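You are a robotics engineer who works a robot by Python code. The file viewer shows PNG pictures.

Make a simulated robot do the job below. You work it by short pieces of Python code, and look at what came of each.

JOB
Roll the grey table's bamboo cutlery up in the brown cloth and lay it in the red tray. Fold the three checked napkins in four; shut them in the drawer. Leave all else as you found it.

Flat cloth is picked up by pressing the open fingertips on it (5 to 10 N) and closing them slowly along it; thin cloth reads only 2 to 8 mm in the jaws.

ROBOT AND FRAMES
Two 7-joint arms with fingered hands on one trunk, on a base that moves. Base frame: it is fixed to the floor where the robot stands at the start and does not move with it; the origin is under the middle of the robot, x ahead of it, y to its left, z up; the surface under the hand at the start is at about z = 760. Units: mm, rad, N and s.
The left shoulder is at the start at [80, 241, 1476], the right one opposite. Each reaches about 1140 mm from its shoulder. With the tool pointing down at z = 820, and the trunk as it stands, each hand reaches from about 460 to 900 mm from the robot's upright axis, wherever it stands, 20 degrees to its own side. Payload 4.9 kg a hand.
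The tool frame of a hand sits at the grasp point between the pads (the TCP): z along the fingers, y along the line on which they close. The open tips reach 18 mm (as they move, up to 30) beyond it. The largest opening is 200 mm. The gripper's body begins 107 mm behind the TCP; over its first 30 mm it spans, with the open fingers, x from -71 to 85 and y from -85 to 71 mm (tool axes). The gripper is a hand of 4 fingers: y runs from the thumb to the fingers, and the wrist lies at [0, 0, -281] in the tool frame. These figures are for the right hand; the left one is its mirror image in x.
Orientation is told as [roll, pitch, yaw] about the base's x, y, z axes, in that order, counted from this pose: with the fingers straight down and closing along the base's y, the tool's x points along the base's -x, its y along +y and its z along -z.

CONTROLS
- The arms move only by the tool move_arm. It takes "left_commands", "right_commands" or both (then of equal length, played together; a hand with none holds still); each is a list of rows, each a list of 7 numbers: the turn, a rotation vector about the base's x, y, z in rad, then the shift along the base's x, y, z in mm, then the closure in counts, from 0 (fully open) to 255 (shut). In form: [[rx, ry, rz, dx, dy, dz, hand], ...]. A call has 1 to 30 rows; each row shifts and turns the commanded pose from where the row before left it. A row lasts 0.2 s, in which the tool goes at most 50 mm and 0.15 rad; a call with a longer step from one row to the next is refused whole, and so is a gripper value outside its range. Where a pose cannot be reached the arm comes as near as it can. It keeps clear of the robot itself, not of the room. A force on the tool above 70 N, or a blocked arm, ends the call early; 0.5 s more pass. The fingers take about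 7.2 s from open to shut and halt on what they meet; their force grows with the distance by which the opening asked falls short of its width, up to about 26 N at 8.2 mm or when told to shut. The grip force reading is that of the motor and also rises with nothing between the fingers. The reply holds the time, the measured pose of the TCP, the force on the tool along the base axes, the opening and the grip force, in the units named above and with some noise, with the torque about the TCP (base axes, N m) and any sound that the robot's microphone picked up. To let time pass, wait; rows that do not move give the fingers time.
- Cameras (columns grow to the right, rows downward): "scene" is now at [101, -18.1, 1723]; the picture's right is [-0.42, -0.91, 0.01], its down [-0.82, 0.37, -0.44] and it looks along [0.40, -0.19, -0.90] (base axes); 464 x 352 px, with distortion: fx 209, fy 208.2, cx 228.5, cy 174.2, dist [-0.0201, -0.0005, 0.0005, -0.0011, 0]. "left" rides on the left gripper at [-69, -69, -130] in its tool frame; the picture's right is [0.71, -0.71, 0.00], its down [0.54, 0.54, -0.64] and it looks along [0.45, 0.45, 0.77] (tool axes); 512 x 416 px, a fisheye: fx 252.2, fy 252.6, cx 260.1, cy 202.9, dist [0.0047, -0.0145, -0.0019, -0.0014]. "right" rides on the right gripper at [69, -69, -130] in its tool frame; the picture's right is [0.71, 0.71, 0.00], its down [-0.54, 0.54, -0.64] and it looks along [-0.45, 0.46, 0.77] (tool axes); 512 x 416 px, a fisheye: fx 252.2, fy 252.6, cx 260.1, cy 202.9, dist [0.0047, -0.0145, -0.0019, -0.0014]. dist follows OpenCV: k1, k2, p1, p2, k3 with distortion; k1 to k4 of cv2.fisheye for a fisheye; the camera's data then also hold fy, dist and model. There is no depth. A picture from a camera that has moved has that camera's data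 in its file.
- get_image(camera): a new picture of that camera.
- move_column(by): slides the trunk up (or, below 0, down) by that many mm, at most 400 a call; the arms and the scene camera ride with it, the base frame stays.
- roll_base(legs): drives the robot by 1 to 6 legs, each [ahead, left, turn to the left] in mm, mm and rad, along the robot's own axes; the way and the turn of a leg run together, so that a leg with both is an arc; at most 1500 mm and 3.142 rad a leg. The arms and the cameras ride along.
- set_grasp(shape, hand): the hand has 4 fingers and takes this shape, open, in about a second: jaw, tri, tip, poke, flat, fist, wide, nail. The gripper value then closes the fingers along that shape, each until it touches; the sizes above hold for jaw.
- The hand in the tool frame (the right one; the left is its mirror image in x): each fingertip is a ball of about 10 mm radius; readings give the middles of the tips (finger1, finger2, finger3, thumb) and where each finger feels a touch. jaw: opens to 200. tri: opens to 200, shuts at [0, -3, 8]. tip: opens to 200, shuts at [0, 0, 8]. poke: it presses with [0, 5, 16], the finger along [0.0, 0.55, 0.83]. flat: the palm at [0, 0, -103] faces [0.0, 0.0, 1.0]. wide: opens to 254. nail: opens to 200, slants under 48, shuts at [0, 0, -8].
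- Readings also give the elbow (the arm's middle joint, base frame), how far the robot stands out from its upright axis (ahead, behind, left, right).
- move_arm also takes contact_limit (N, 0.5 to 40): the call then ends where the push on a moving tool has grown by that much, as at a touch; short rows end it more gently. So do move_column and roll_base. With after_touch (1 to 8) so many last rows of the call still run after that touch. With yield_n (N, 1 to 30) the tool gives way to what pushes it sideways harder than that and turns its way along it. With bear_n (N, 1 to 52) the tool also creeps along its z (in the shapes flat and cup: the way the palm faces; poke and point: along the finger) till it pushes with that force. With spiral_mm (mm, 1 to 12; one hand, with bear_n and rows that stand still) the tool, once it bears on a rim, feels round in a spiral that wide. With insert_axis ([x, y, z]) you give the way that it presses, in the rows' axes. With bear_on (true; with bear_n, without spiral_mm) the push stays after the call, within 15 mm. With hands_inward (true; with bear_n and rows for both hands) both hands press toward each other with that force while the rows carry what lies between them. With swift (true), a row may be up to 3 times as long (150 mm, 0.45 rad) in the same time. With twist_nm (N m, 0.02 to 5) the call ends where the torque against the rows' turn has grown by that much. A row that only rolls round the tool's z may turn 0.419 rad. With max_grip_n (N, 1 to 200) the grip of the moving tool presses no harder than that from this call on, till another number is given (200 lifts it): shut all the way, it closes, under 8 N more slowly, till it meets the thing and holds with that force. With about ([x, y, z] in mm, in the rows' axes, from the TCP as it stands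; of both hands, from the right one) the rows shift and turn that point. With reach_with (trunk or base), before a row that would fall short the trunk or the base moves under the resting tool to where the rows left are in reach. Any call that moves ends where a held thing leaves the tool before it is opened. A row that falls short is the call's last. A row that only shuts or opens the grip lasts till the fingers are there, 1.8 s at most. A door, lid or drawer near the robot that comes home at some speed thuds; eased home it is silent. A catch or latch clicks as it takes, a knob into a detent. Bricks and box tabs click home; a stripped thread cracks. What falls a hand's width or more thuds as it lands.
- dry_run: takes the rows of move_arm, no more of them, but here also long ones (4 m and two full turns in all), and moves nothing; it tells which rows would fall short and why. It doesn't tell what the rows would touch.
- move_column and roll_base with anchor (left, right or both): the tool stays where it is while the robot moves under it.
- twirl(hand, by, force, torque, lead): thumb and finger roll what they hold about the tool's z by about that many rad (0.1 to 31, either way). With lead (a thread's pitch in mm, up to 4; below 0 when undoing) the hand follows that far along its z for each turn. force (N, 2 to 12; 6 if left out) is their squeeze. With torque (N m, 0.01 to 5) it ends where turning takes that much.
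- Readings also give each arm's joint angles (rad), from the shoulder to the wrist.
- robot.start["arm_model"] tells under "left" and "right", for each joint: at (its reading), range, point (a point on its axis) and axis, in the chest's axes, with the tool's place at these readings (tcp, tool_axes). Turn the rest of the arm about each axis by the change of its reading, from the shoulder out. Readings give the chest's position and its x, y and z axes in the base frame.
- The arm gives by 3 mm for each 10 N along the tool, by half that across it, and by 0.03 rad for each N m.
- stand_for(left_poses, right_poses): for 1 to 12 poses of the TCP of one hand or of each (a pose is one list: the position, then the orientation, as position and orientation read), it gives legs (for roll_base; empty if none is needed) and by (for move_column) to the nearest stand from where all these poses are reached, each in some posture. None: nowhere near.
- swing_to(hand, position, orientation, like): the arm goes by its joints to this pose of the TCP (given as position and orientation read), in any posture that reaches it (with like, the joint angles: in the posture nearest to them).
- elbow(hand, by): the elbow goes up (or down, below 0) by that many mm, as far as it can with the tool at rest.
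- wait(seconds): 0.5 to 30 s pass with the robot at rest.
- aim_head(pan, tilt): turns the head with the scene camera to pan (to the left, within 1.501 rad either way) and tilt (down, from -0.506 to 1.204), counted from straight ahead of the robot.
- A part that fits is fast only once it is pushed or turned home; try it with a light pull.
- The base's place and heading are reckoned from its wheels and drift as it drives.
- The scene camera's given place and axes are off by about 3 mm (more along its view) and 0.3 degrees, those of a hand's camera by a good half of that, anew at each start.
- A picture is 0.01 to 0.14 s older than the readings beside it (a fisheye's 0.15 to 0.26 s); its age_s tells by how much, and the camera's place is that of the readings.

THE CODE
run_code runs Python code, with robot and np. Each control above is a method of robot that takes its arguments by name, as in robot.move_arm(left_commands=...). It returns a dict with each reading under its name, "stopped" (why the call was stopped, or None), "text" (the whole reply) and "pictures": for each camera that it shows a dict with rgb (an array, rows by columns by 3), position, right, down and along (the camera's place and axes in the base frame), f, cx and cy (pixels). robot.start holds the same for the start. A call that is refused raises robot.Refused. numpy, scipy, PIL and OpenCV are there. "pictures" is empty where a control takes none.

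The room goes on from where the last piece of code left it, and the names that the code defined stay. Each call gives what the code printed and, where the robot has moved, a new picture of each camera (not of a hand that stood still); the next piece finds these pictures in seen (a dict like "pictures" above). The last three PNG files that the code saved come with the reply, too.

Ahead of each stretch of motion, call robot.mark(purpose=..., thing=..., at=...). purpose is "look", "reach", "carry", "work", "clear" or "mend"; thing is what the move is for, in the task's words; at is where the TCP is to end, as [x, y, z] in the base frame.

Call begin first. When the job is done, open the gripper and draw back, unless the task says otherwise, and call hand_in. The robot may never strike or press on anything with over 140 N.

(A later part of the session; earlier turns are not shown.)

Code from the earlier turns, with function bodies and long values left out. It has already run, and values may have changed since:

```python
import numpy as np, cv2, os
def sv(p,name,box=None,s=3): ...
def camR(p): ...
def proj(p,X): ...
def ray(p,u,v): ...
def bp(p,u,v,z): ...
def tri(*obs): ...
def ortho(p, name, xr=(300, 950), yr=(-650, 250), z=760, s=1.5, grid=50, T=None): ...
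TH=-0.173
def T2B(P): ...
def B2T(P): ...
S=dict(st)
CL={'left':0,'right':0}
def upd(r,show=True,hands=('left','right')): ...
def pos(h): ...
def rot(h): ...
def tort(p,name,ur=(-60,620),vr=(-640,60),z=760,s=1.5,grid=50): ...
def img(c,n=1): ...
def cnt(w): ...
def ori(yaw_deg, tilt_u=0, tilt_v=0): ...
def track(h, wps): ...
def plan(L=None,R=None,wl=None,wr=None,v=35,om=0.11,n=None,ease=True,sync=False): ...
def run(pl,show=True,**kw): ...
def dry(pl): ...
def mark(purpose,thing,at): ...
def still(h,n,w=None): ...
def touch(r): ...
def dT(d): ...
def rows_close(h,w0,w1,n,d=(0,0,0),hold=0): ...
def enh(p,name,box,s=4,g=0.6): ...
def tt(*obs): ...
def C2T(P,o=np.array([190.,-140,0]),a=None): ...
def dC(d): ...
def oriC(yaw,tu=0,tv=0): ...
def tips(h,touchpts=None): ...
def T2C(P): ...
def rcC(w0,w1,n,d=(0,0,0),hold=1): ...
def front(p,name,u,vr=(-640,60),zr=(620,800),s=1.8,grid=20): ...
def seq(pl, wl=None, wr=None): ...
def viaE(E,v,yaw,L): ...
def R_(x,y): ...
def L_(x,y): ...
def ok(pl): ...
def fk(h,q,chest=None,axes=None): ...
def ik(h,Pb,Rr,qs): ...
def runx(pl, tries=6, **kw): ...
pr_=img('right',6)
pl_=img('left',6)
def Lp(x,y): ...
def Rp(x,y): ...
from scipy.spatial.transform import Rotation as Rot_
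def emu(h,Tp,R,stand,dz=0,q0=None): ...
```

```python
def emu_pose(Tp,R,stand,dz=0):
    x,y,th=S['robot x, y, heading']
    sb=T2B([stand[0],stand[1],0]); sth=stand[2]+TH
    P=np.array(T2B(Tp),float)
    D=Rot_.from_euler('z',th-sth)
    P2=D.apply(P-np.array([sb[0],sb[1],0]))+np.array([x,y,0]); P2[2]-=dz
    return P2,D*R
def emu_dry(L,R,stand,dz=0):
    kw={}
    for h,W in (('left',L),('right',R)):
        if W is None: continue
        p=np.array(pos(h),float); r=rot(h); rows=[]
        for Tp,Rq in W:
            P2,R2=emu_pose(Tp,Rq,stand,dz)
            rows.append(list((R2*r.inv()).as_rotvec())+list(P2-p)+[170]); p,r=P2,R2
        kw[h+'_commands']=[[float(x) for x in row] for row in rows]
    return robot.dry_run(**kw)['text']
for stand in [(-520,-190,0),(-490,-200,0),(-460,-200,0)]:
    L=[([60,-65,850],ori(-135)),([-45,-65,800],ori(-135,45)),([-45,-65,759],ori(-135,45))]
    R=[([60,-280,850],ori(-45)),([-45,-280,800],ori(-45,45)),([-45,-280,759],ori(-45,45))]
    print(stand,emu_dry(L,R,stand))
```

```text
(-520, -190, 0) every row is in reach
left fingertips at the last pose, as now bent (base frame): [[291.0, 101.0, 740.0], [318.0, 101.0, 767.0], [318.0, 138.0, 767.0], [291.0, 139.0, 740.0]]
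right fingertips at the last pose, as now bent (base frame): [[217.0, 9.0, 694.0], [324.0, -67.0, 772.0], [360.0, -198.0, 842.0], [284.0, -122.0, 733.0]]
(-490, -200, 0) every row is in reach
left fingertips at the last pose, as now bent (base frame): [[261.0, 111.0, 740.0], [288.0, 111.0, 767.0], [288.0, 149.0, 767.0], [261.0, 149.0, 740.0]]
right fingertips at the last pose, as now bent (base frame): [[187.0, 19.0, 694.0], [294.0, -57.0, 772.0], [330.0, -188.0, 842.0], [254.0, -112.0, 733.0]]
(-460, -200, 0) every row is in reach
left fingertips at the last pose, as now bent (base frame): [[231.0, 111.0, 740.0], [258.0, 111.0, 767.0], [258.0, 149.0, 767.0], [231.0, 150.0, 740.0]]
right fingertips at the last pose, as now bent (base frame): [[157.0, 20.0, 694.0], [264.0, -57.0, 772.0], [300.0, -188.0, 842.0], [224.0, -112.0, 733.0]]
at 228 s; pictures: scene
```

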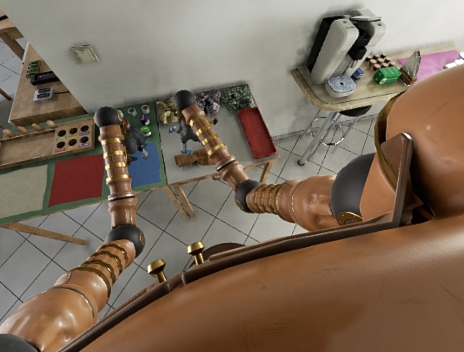

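```python
import cv2
from scipy import ndimage as ndi
def sample(p,Tpts):
    P=np.array([T2B(q) for q in Tpts])
    uv=np.array([proj(p,q) for q in P]).reshape(-1,2)
    g=p['rgb'].astype(float)
    return np.stack([ndi.map_coordinates(g[...,c],[uv[:,1],uv[:,0]],order=1,cval=np.nan) for c in range(3)],1)
def edge_u(p,vs,u0=-25,u1=25,z=760.2):
    out=[]
    for v in vs:
        us=np.arange(u0,u1,0.5); c=sample(p,[[u,v,z] for u in us])
        if np.isnan(c).any(): out.append(np.nan); continue
        g=np.linalg.norm(ndi.gaussian_filter1d(c,2,axis=0,order=1),axis=1)
        out.append(us[np.argmax(g)])
    return np.array(out)
def edge_v(p,us,v0=-20,v1=25,z=760.2):
    out=[]
    for u in us:
        vs=np.arange(v0,v1,0.5); c=sample(p,[[u,v,z] for v in vs])
        if np.isnan(c).any(): out.append(np.nan); continue
        out.append(vs[np.argmin(ndi.gaussian_filter1d(c.sum(1),2))])
    return np.array(out)
def calib():
    a=img('right',3); b=img('left',3)
    print('front R',edge_u(a,[-60,-120,-200,-240,-270]),'gap L',edge_v(b,[20,50,80,110,250]),'gap R',edge_v(a,[50,100,150,200]))
calib()
mark('reach','brown cloth tail',[70,-268,780])
r=robot.roll_base(legs=[[104,-36,-0.166]],anchor='both'); upd(r); print(r['stopped'],r['robot x, y, heading'],B2T(pos('left')),B2T(pos('right')))
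print(B2T([*r['robot x, y, heading'][:2],0]))
calib()
```

```text
front R [-8.5 -1.5 -1.  -1.  -1. ] gap L [5.5 6.  5.5 5.5 5.5] gap R [11.   5.   5.   5.5]
t 231.4 stopped: None
  left B [564.9, 137.7, 884.8] T [129.1  91.3 884.8] o [0.103, 0.099, -2.525] F [1.6, -0.2, -1.2] w 33.7 g 0.0
  right B [503.1, -117.7, 871.8] T [ 112.2 -170.9  871.8] o [0.002, -0.004, 0.616] F [0.9, -3.0, -2.2] w 57.8 g 0.0
None [-80.9, -45.1, -0.169] [129.11313559  91.28799602 884.8       ] [ 112.19976887 -170.93774266  871.8       ]
[-475.57998117 -199.9502476     0.        ]
front R [-14.   -2.   -2.   -2.   -1.5] gap L [7.5 7.5 7.5 7.5 8. ] gap R [12.   3.5  4.   4. ]
at 231 s; pictures: scene
```

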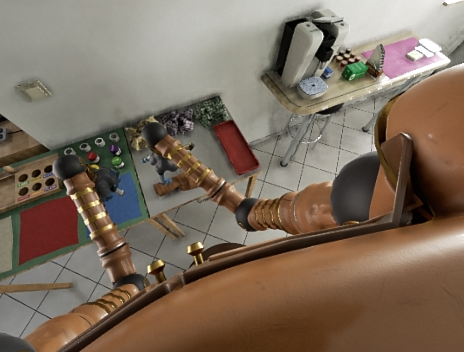

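```python
r=robot.set_grasp(shape='jaw',hand='right'); upd(r); CL['right']=0 if isinstance(CL,dict) else 0
print(CL, S['right_width'])
pl=plan(L=[([68,-90,838],ori(-135))],R=[([70,-268,838],ori(-45))],wl=36,wr=36,n=30)
print(len(pl['right_commands']),[row[-1] for row in pl['right_commands']][::4])
print(ok(pl))
r=runx(pl)
pr_=img('right',3); pl_=img('left',3)
tort(pr_,'o.png',(-30,220),(-340,-20),765,3,50)
tort(pl_,'o2.png',(-30,220),(-340,-20),770,3,50)
print(tips('left'),tips('right'))
```

```text
t 232.3 stopped: None
  left B [565.1, 137.5, 884.8] T [129.3  91.1 884.8] o [0.103, 0.098, -2.526] F [1.7, -0.2, -1.2] w 33.7 g 0.2
  right B [503.3, -117.9, 871.7] T [ 112.4 -171.1  871.7] o [0.003, -0.004, 0.616] F [0.7, -3.1, -2.3] w 192.4 g 0.1
{'left': 212, 'right': 0} 192.4
30 [209, 209, 209, 209, 209, 209, 209, 209]
dry: 30 every row is in reach
left fingertips at the last pose, as now bent (base frame): [[452.0, -47.0, 830.0], [490.0, -54.0, 830.0], [496.0, -17.0, 830.0], [459.0, -9.0, 830.0]]
right fingertips at the last pose, as now bent (base frame): [[381.0, -115.0, 830.0], [533.0, -143.0, 829.0], [507.0, -296.0, 830.0], [353.0, -269.0, 829.0]]
True
t 238.9 stopped: None
  left B [474.9, -31.9, 837.7] T [ 69.7 -91.3 837.7] o [-0.004, 0.002, -2.534] F [2.0, 0.8, 0.1] w 35.6 g 0.0
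  right B [443.6, -206.0, 838.0] T [  68.8 -268.2  838. ] o [0.0, 0.0, -0.956] F [0.4, -1.7, -3.0] w 35.6 g 0.1
[[  49.53184556 -111.29321029  829.24288404]
 [  88.91821962 -111.27007508  829.18808452]
 [  89.81624344  -71.53488332  829.35568397]
 [  50.21565814  -72.19635821  830.10807649]] [[  49.50973625 -249.54045992  829.5       ]
 [  87.90331957 -248.5291442   830.1       ]
 [  87.99590785 -287.13706343  829.9       ]
 [  50.09441506 -286.94511406  829.4       ]]
at 239 s; pictures: scene, right, left, o.png, o2.png
```

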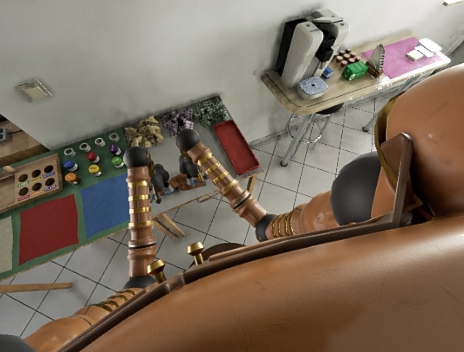

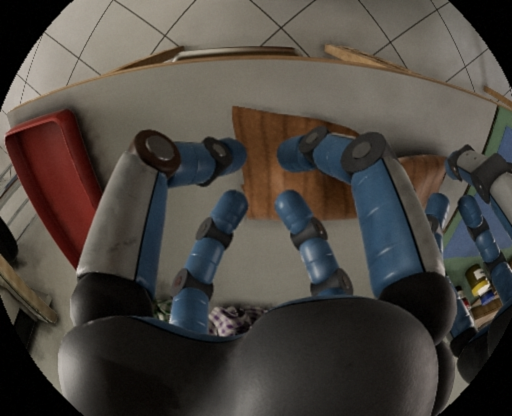

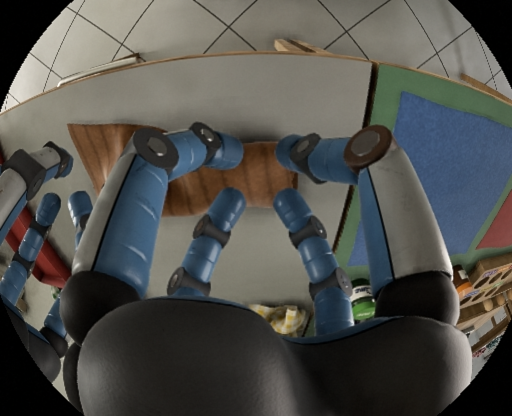

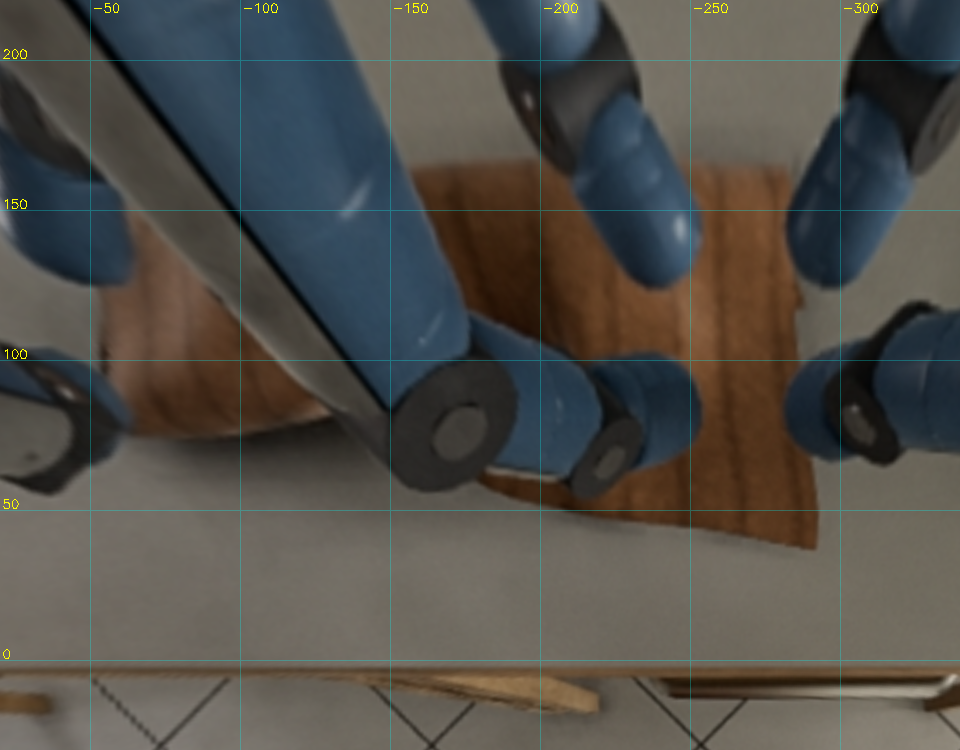

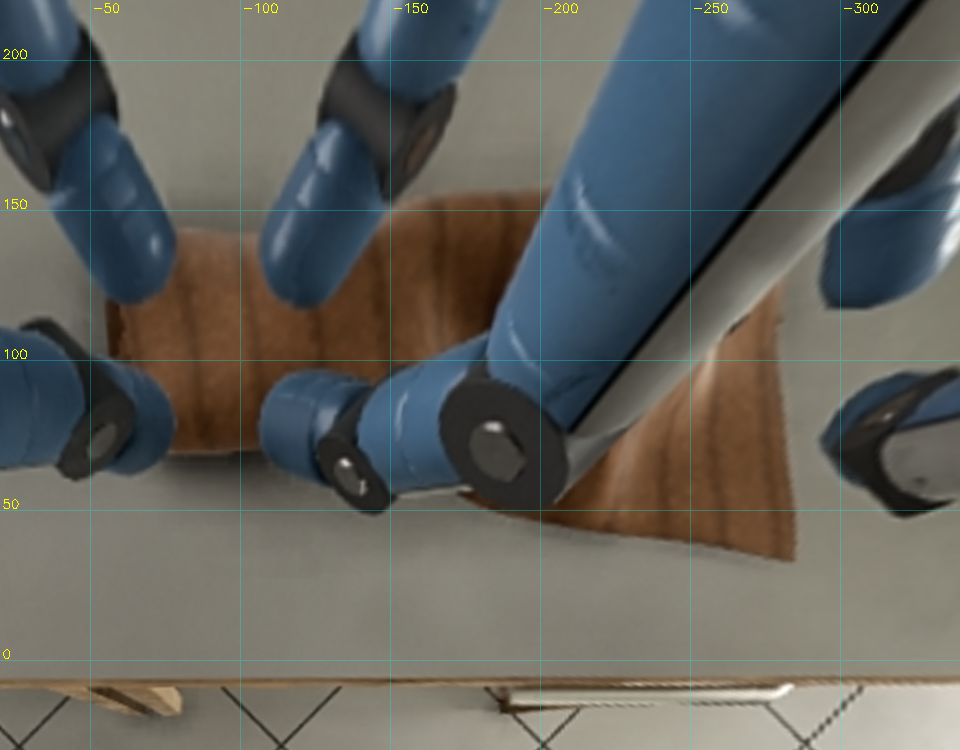

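```python
mark('reach','brown cloth tail',[68,-262,780])
r=runx(plan(L=[([68,-90,786],None)],R=[([68,-262,783],None)],v=20))
r=run({'left_commands':still('left',4),'right_commands':still('right',4)},bear_n=7,max_grip_n=12)
print(S['left_touch'],S['right_touch'])
r=runx({'left_commands':rows_close('left',36,0,12,hold=2),'right_commands':rows_close('right',36,0,12,hold=2)},bear_n=7)
mark('work','brown cloth tail',[66,-262,822])
r=runx(plan(L=[([68,-91,812],None)],R=[([66,-261,820],None)],v=10))
pr_=img('right',3); pl_=img('left',3)
enh(pr_,'r.png',(130,40,490,280),3,0.7)
enh(pl_,'l.png',(30,40,390,280),3,0.7)
```

```text
t 240.4 stopped: None
  left B [473.3, -29.7, 785.6] T [ 67.7 -89.4 785.6] o [-0.004, 0.002, -2.534] F [0.7, -0.2, 0.8] w 35.6 g 0.1
  right B [443.7, -198.9, 783.6] T [  67.7 -261.2  783.6] o [-0.004, -0.002, -0.956] F [1.5, -2.6, -0.2] w 35.6 g 0.0
Traceback (most recent call last):
  File "code82", line 3, in <module>
    r=run({'left_commands':still('left',4),'right_commands':still('right',4)},bear_n=7,max_grip_n=12)
  File "code5", line 47, in run
    part={a:r[b[i]:b[i+1]] for a,r in pl.items()}
            ~^^^^^^^^^^^^^
KeyError: slice(np.int64(0), np.int64(1), None)
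at 241 s; pictures: scene, right, left
```

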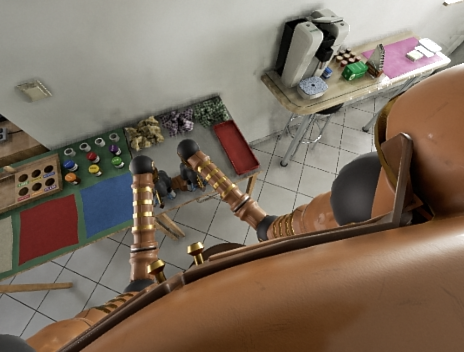

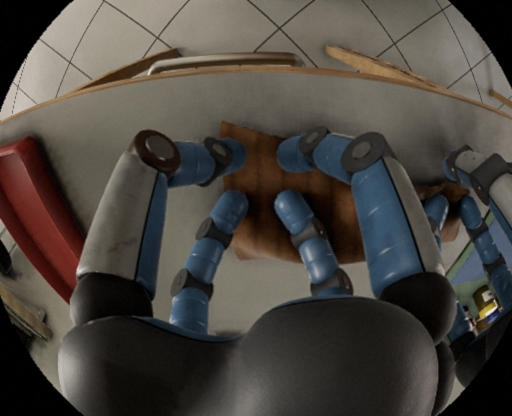

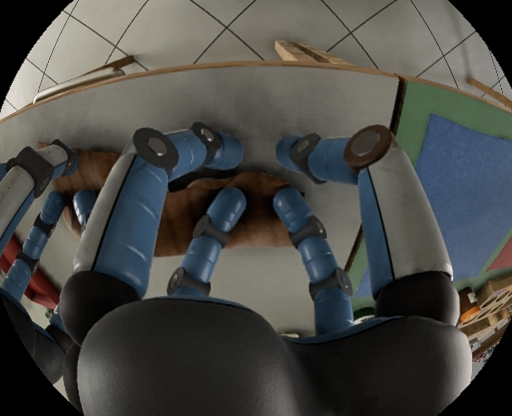

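```python
print(still('left',1), rows_close('left',36,0,2))
pl_=img('left',4); pr_=img('right',4)
enh(pl_,'l.png',(170,120,340,270),6,0.6)
tort(pl_,'o2.png',(20,160),(-170,-30),770,7,20)
print(tips('left'))
```

```text
{'left_commands': [[0, 0, 0, 0, 0, 0, 209]]} [[0, 0, 0, 0.0, 0.0, 0.0, 232], [0, 0, 0, 0.0, 0.0, 0.0, 255]]
[[  47.57702476 -109.4014715   777.14288404]
 [  86.61644402 -108.03358942  777.1942835 ]
 [  87.86142264  -69.64314454  777.25568397]
 [  48.26083734  -70.30461943  778.00807649]]
at 241 s; pictures: l.png, o2.png
```

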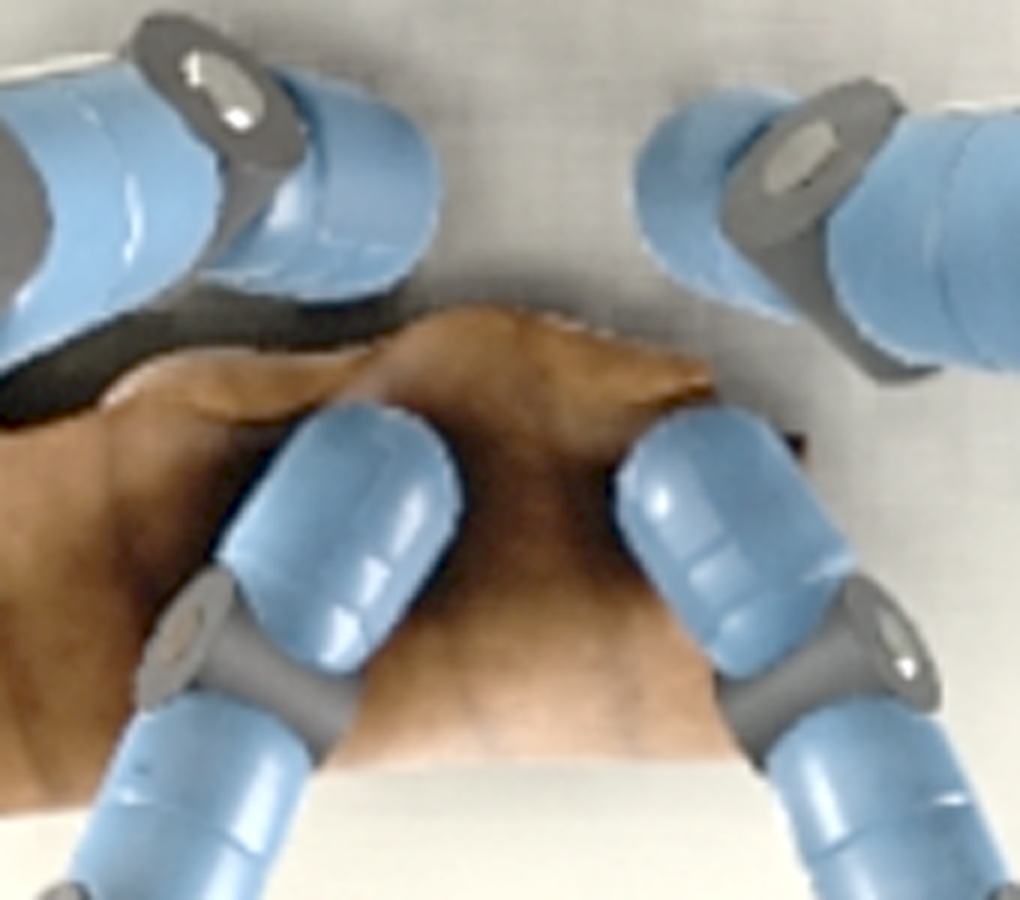

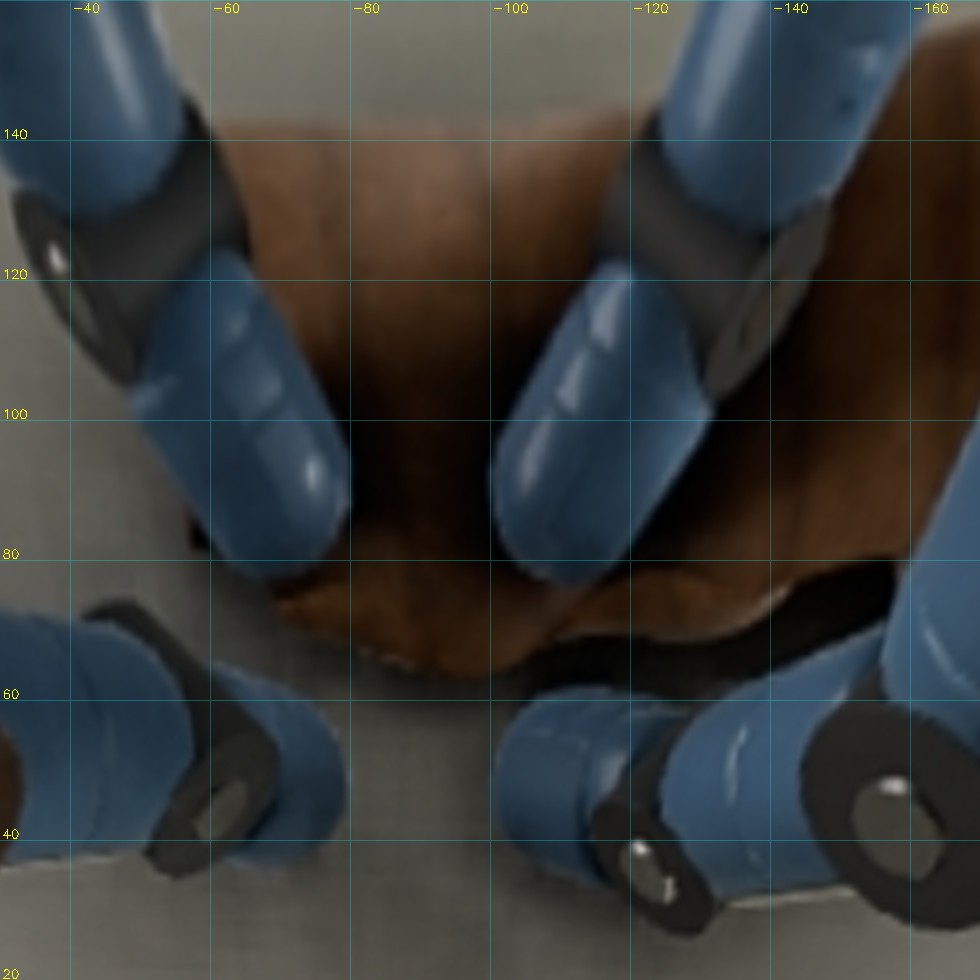

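```python
def both(l,r): 
    f=lambda x,h: x[h+'_commands'] if isinstance(x,dict) else x
    return {'left_commands':f(l,'left'),'right_commands':f(r,'right')}
r=runx(plan(L=[([60,-90,785],None)],R=[([67,-261,782],None)],v=10))
r=run(both(still('left',4),still('right',4)),bear_n=6,max_grip_n=12)
print(S['left_touch'],S['right_touch'])
r=runx(both(rows_close('left',36,0,12,hold=2),rows_close('right',36,0,12,hold=2)),bear_n=6)
mark('work','brown cloth tail',[62,-262,822])
r=runx(plan(L=[([62,-91,812],None)],R=[([64,-261,820],None)],v=10))
pr_=img('right',3); pl_=img('left',3)
enh(pr_,'r.png',(130,40,490,280),3,0.7)
enh(pl_,'l.png',(30,40,390,280),3,0.7)
```

```text
t 241.6 stopped: None
  left B [465.0, -29.5, 785.4] T [ 59.5 -90.6 785.4] o [-0.004, 0.002, -2.534] F [0.4, 1.6, 1.6] w 35.6 g 0.0
  right B [443.6, -198.5, 782.3] T [  67.5 -260.8  782.3] o [-0.004, -0.002, -0.956] F [1.6, -2.2, 0.4] w 35.6 g 0.1
t 242.6 stopped: None
  left B [465.5, -29.3, 782.4] T [ 59.9 -90.3 782.4] o [-0.004, 0.002, -2.534] F [1.2, 1.1, 2.1] w 35.6 g 0.2
  right B [443.8, -198.7, 780.2] T [  67.7 -260.9  780.2] o [0.002, -0.003, -0.956] F [1.3, -1.1, 6.1] w 35.6 g 0.1
[None, None, None, [-1.0, -28.7, 18.9]] [None, None, None, [-0.6, -26.9, 16.3]]
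 (notice in row 6 )
 (notice in row 3 )
 (notice in row 2 )
t 251.6 stopped: None
  left B [466.9, -29.2, 783.3] T [ 61.3 -90.  783.3] o [0.0, 0.004, -2.534] F [2.9, 0.5, 5.3] w 0.0 g 12.0
  right B [444.2, -198.4, 775.9] T [  68.1 -260.6  775.9] o [-0.005, -0.003, -0.956] F [0.5, -2.1, 6.8] w 18.2 g 12.0
 (notice in row 4 )
t 254.2 stopped: None
  left B [467.0, -29.9, 806.6] T [ 61.5 -90.7 806.6] o [-0.003, 0.002, -2.534] F [2.1, -0.7, -2.7] w 0.0 g 3.5
  right B [440.1, -197.4, 811.5] T [  63.9 -260.3  811.5] o [-0.004, -0.002, -0.956] F [0.6, -0.9, -1.4] w 0.0 g 2.9
at 254 s; pictures: scene, right, left, r.png, l.png
```

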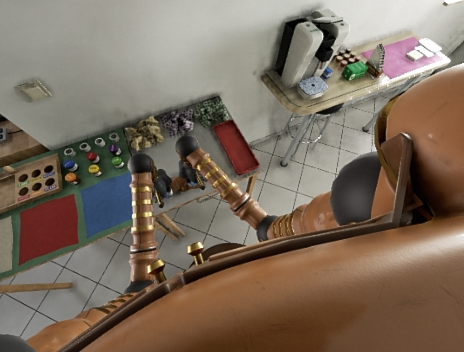

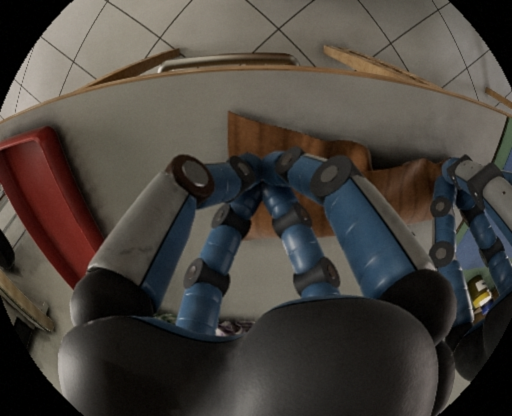

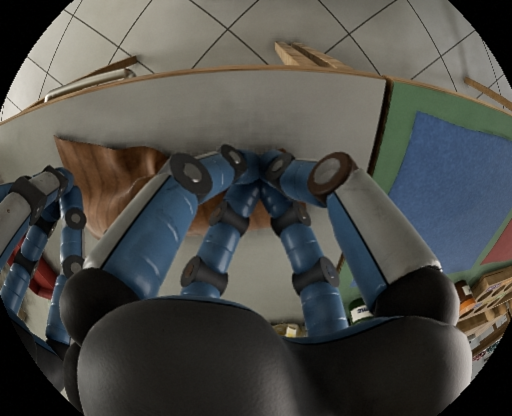

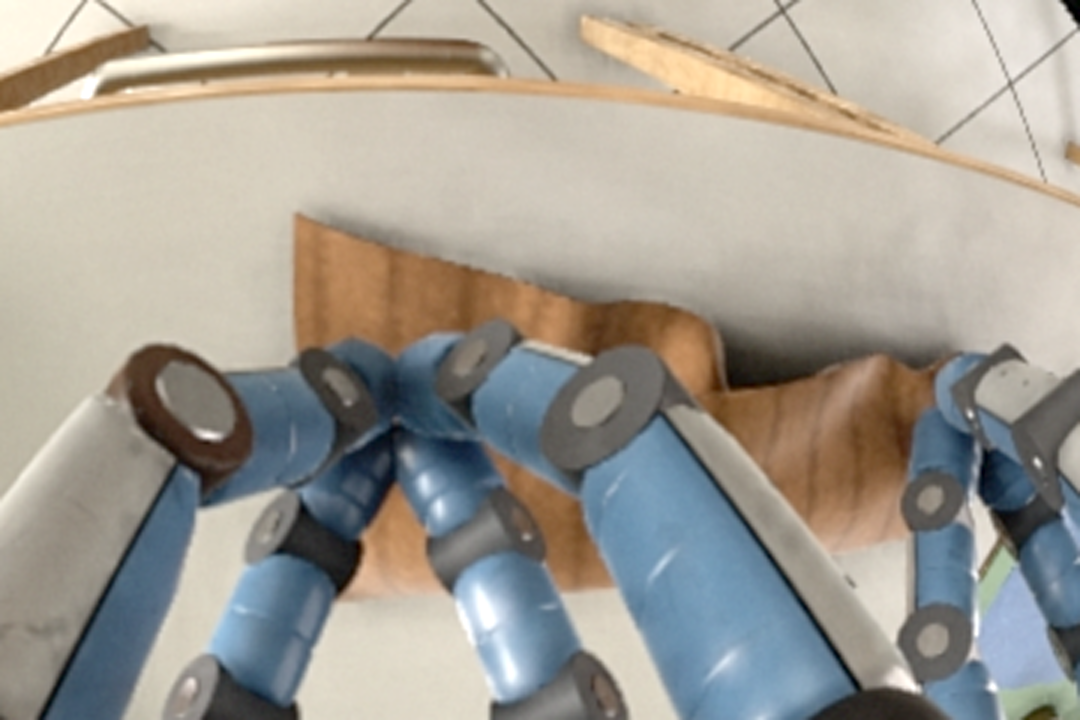

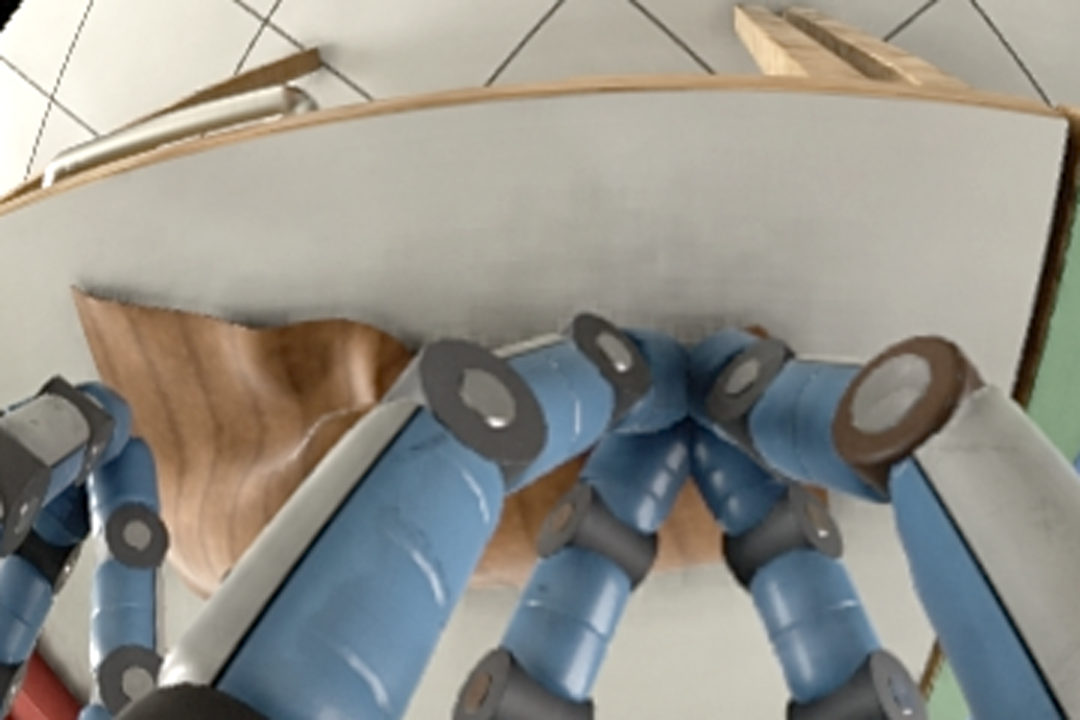

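```python
pr_=img('right',5); pl_=img('left',5); ps=img('scene',5)
tort(pr_,'o.png',(-30,200),(-330,-20),765,3.3,50)
tort(pl_,'o2.png',(-30,200),(-330,-20),765,3.3,50)
enh(ps,'s.png',(130,140,230,220),10,0.7)
print(tips('left'),tips('right'))
```

```text
[[ 53.34526141 -99.14395475 796.57556502]
 [ 68.55358362 -98.01453299 796.46906576]
 [ 69.75878297 -82.60424968 796.22276759]
 [ 53.99123042 -82.3149976  795.83467008]] [[  55.69268397 -251.51593337  801.47410003]
 [  71.17995267 -251.82990634  802.05369421]
 [  71.42923931 -267.74208497  801.42090099]
 [  56.15679861 -267.4906718   802.6412888 ]]
at 254 s; pictures: o.png, o2.png, s.png
```

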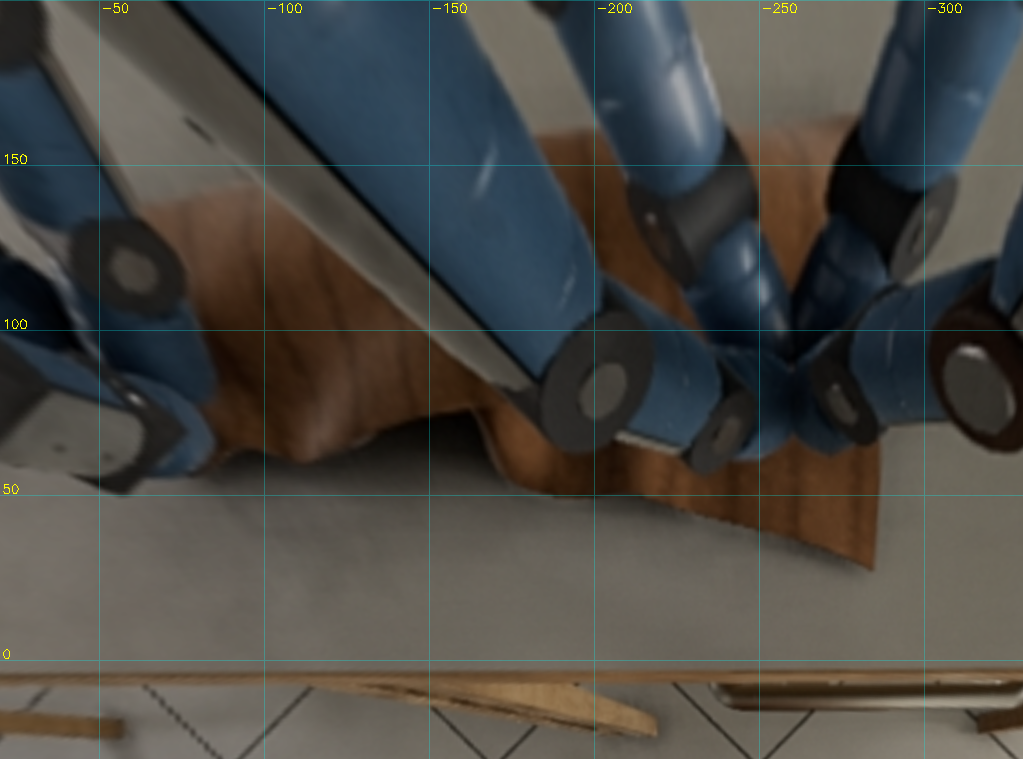

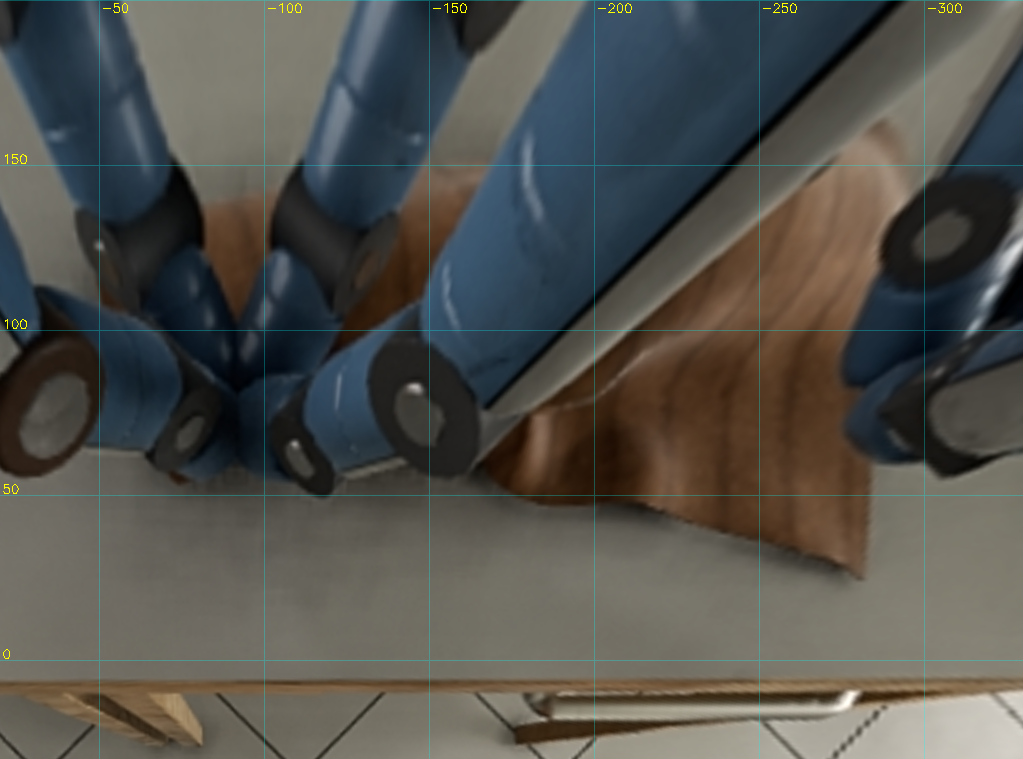

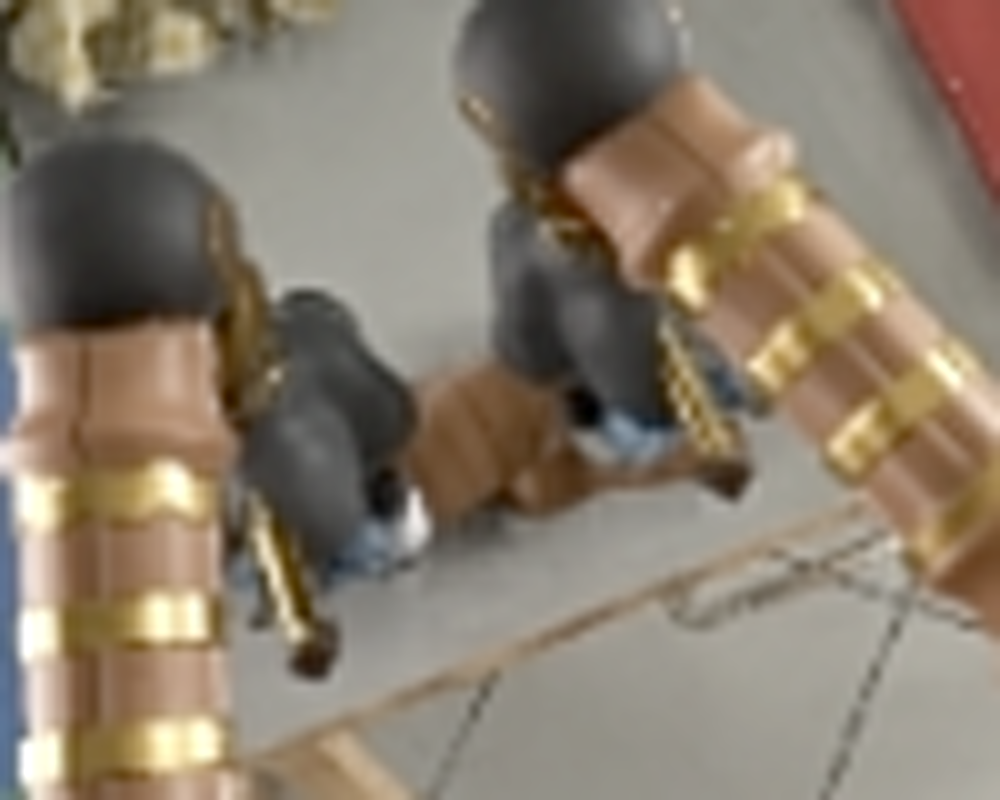

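```python
mark('work','brown cloth tail',[8,-260,782])
r=runx(plan(L=[([75,-90,800],None),([75,-90,790],None)],R=[([68,-260,800],None),([68,-260,786],None)],v=15))
r=runx(both(still('left',3),still('right',3)),bear_n=4.5)
n=10
def drag_rows(h,d,n,c=None):
    dd=np.array(dT(d))/n
    return [[0,0,0,float(dd[0]),float(dd[1]),float(dd[2]),CL[h] if c is None else c] for i in range(n)]
r=runx(both(drag_rows('left',(-74,0,0),n),drag_rows('right',(-58,0,0),n)),bear_n=4.5)
pr_=img('right',3); pl_=img('left',3)
tort(pr_,'o.png',(-60,170),(-330,-20),762,3.3,50)
tort(pl_,'o2.png',(-60,170),(-330,-20),762,3.3,50)
```

```text
t 255.5 stopped: None
  left B [480.6, -31.5, 790.2] T [ 75.2 -89.9 790.2] o [-0.003, 0.0, -2.534] F [0.6, 0.7, 0.0] w 0.0 g 12.1
  right B [444.5, -198.3, 786.4] T [  68.3 -260.4  786.4] o [-0.004, -0.002, -0.956] F [2.0, 0.0, -1.7] w 0.0 g 12.0
t 257.0 stopped: None
  left B [480.1, -31.0, 786.1] T [ 74.6 -89.5 786.1] o [-0.003, 0.002, -2.534] F [-0.1, 1.4, 2.4] w 0.0 g 11.9
  right B [444.3, -198.2, 780.8] T [  68.1 -260.4  780.8] o [-0.002, -0.002, -0.956] F [2.1, -0.2, 1.6] w 0.0 g 12.2
t 259.5 stopped: None
  left B [408.7, -18.6, 784.3] T [  2.1 -89.6 784.3] o [0.002, 0.007, -2.532] F [4.9, -0.7, 5.8] w 0.0 g 11.4
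  right B [387.7, -188.0, 781.2] T [  10.6 -260.1  781.2] o [0.0, -0.003, -0.958] F [2.0, -2.9, 5.8] w 0.0 g 11.8
at 259 s; pictures: scene, right, left, o.png, o2.png
```

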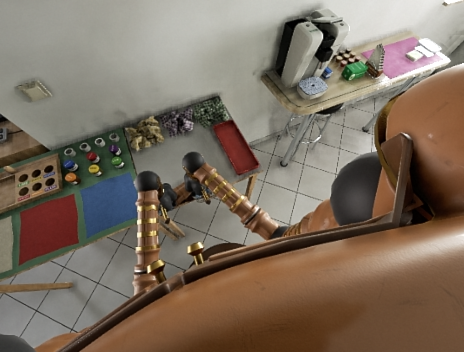

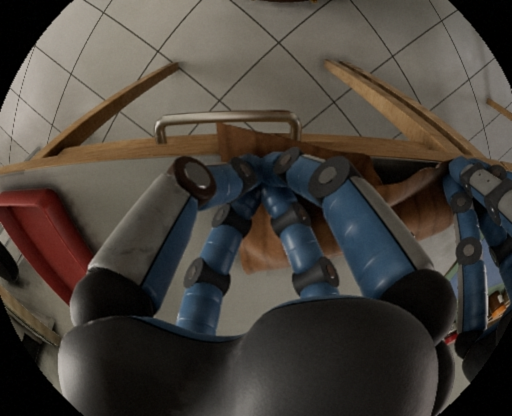

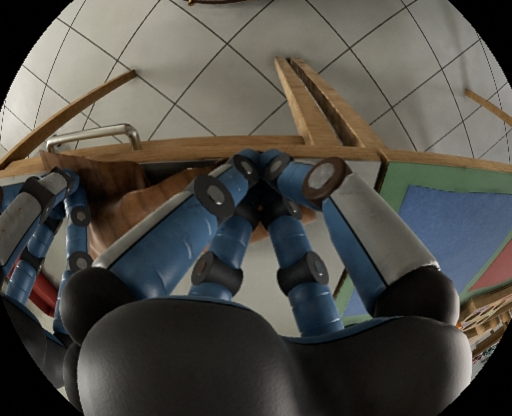

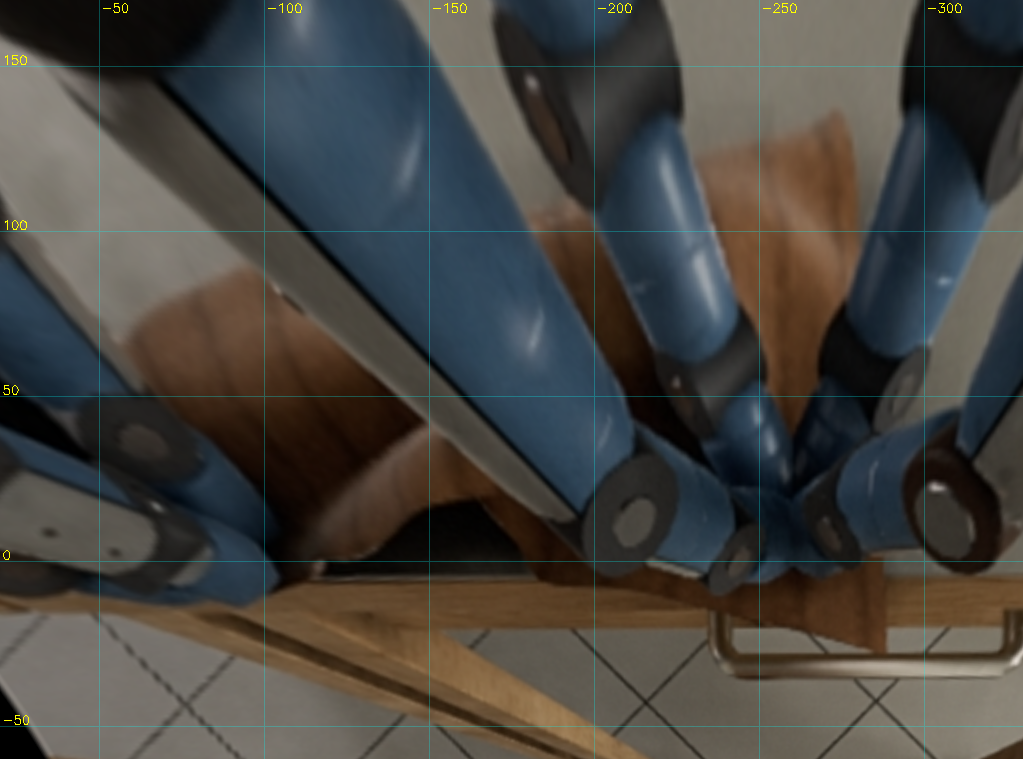

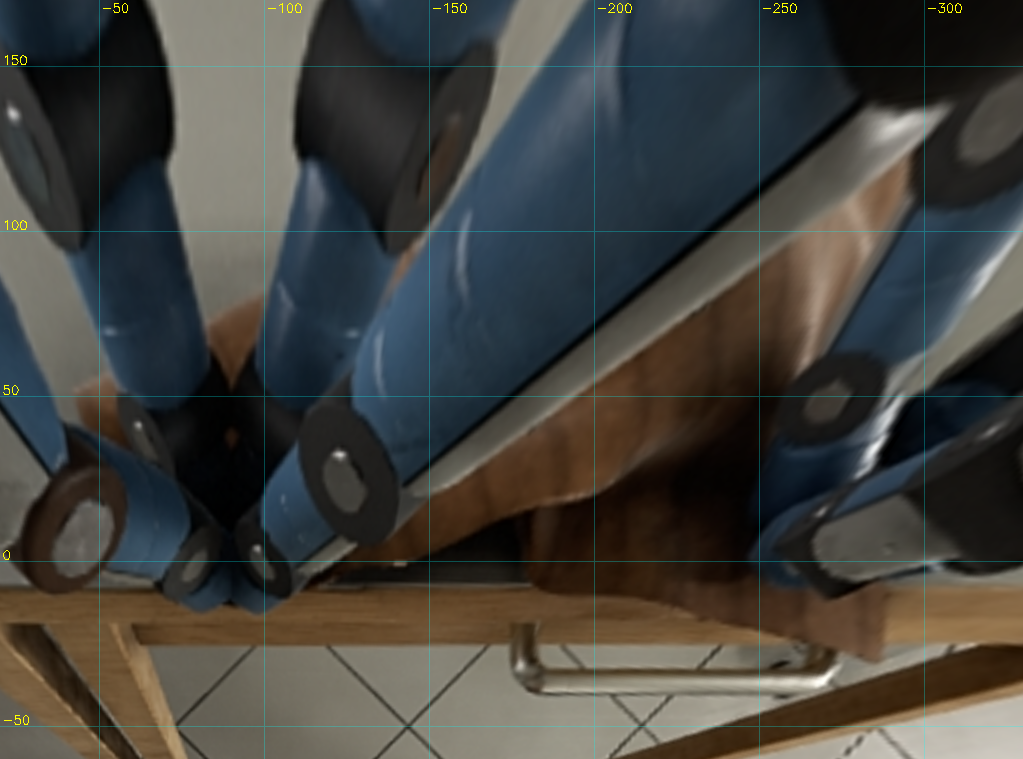

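```python
r=runx(both(drag_rows('left',(0,0,0),2),drag_rows('right',(-7,0,0),2)),bear_n=4)
mark('reach','brown cloth tail',[-45,-266,760])
r=runx(plan(L=[([2,-90,812],None)],R=[([3,-260,810],None)],v=15))
pl=plan(L=[([-25,-85,822],ori(-135,15)),([-58,-80,800],ori(-135,35)),([-62,-78,770],ori(-135,45))],R=[([-25,-263,820],ori(-45,15)),([-58,-266,795],ori(-45,35)),([-60,-266,760],ori(-45,45))],wl=68,wr=68,n=14)
print(ok(pl)); r=runx(pl)
pr_=img('right',4); pl_=img('left',4); ps=img('scene',4)
enh(pr_,'r.png',(130,60,490,300),3,0.7)
enh(pl_,'l.png',(30,60,390,300),3,0.7)
tort(ps,'o.png',(-80,200),(-360,0),765,3,50)
```

```text
t 260.4 stopped: None
  left B [407.8, -18.3, 784.4] T [  1.2 -89.4 784.4] o [0.0, 0.005, -2.534] F [3.8, -1.1, 3.4] w 0.0 g 12.0
  right B [380.8, -187.5, 781.3] T [   3.7 -260.7  781.3] o [-0.002, -0.004, -0.956] F [1.5, -1.9, 2.2] w 0.0 g 12.4
t 261.6 stopped: None
  left B [407.7, -19.0, 809.3] T [  1.2 -90.1 809.3] o [-0.003, 0.002, -2.534] F [1.8, 0.3, -0.2] w 0.0 g 2.4
  right B [380.0, -186.2, 808.2] T [   2.7 -259.6  808.2] o [-0.003, -0.002, -0.956] F [2.4, -1.1, -2.3] w 0.0 g 2.7
dry: 14 every row is in reach
left fingertips at the last pose, as now bent (base frame): [[349.0, -5.0, 757.0], [359.0, -7.0, 768.0], [362.0, 8.0, 768.0], [351.0, 10.0, 758.0]]
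right fingertips at the last pose, as now bent (base frame): [[319.0, -174.0, 747.0], [331.0, -176.0, 758.0], [328.0, -192.0, 758.0], [316.0, -190.0, 748.0]]
True
t 266.3 stopped: None
  left B [346.9, 3.4, 769.9] T [-62.5 -78.5 769.9] o [0.618, 0.518, -2.356] F [2.8, 0.4, -2.5] w 67.7 g 0.0
  right B [317.5, -182.4, 759.8] T [ -59.5 -266.6  759.8] o [0.611, -0.527, -1.122] F [-0.2, -0.1, -1.8] w 68.6 g 0.0
at 266 s; pictures: scene, right, left, r.png, l.png, o.png
```

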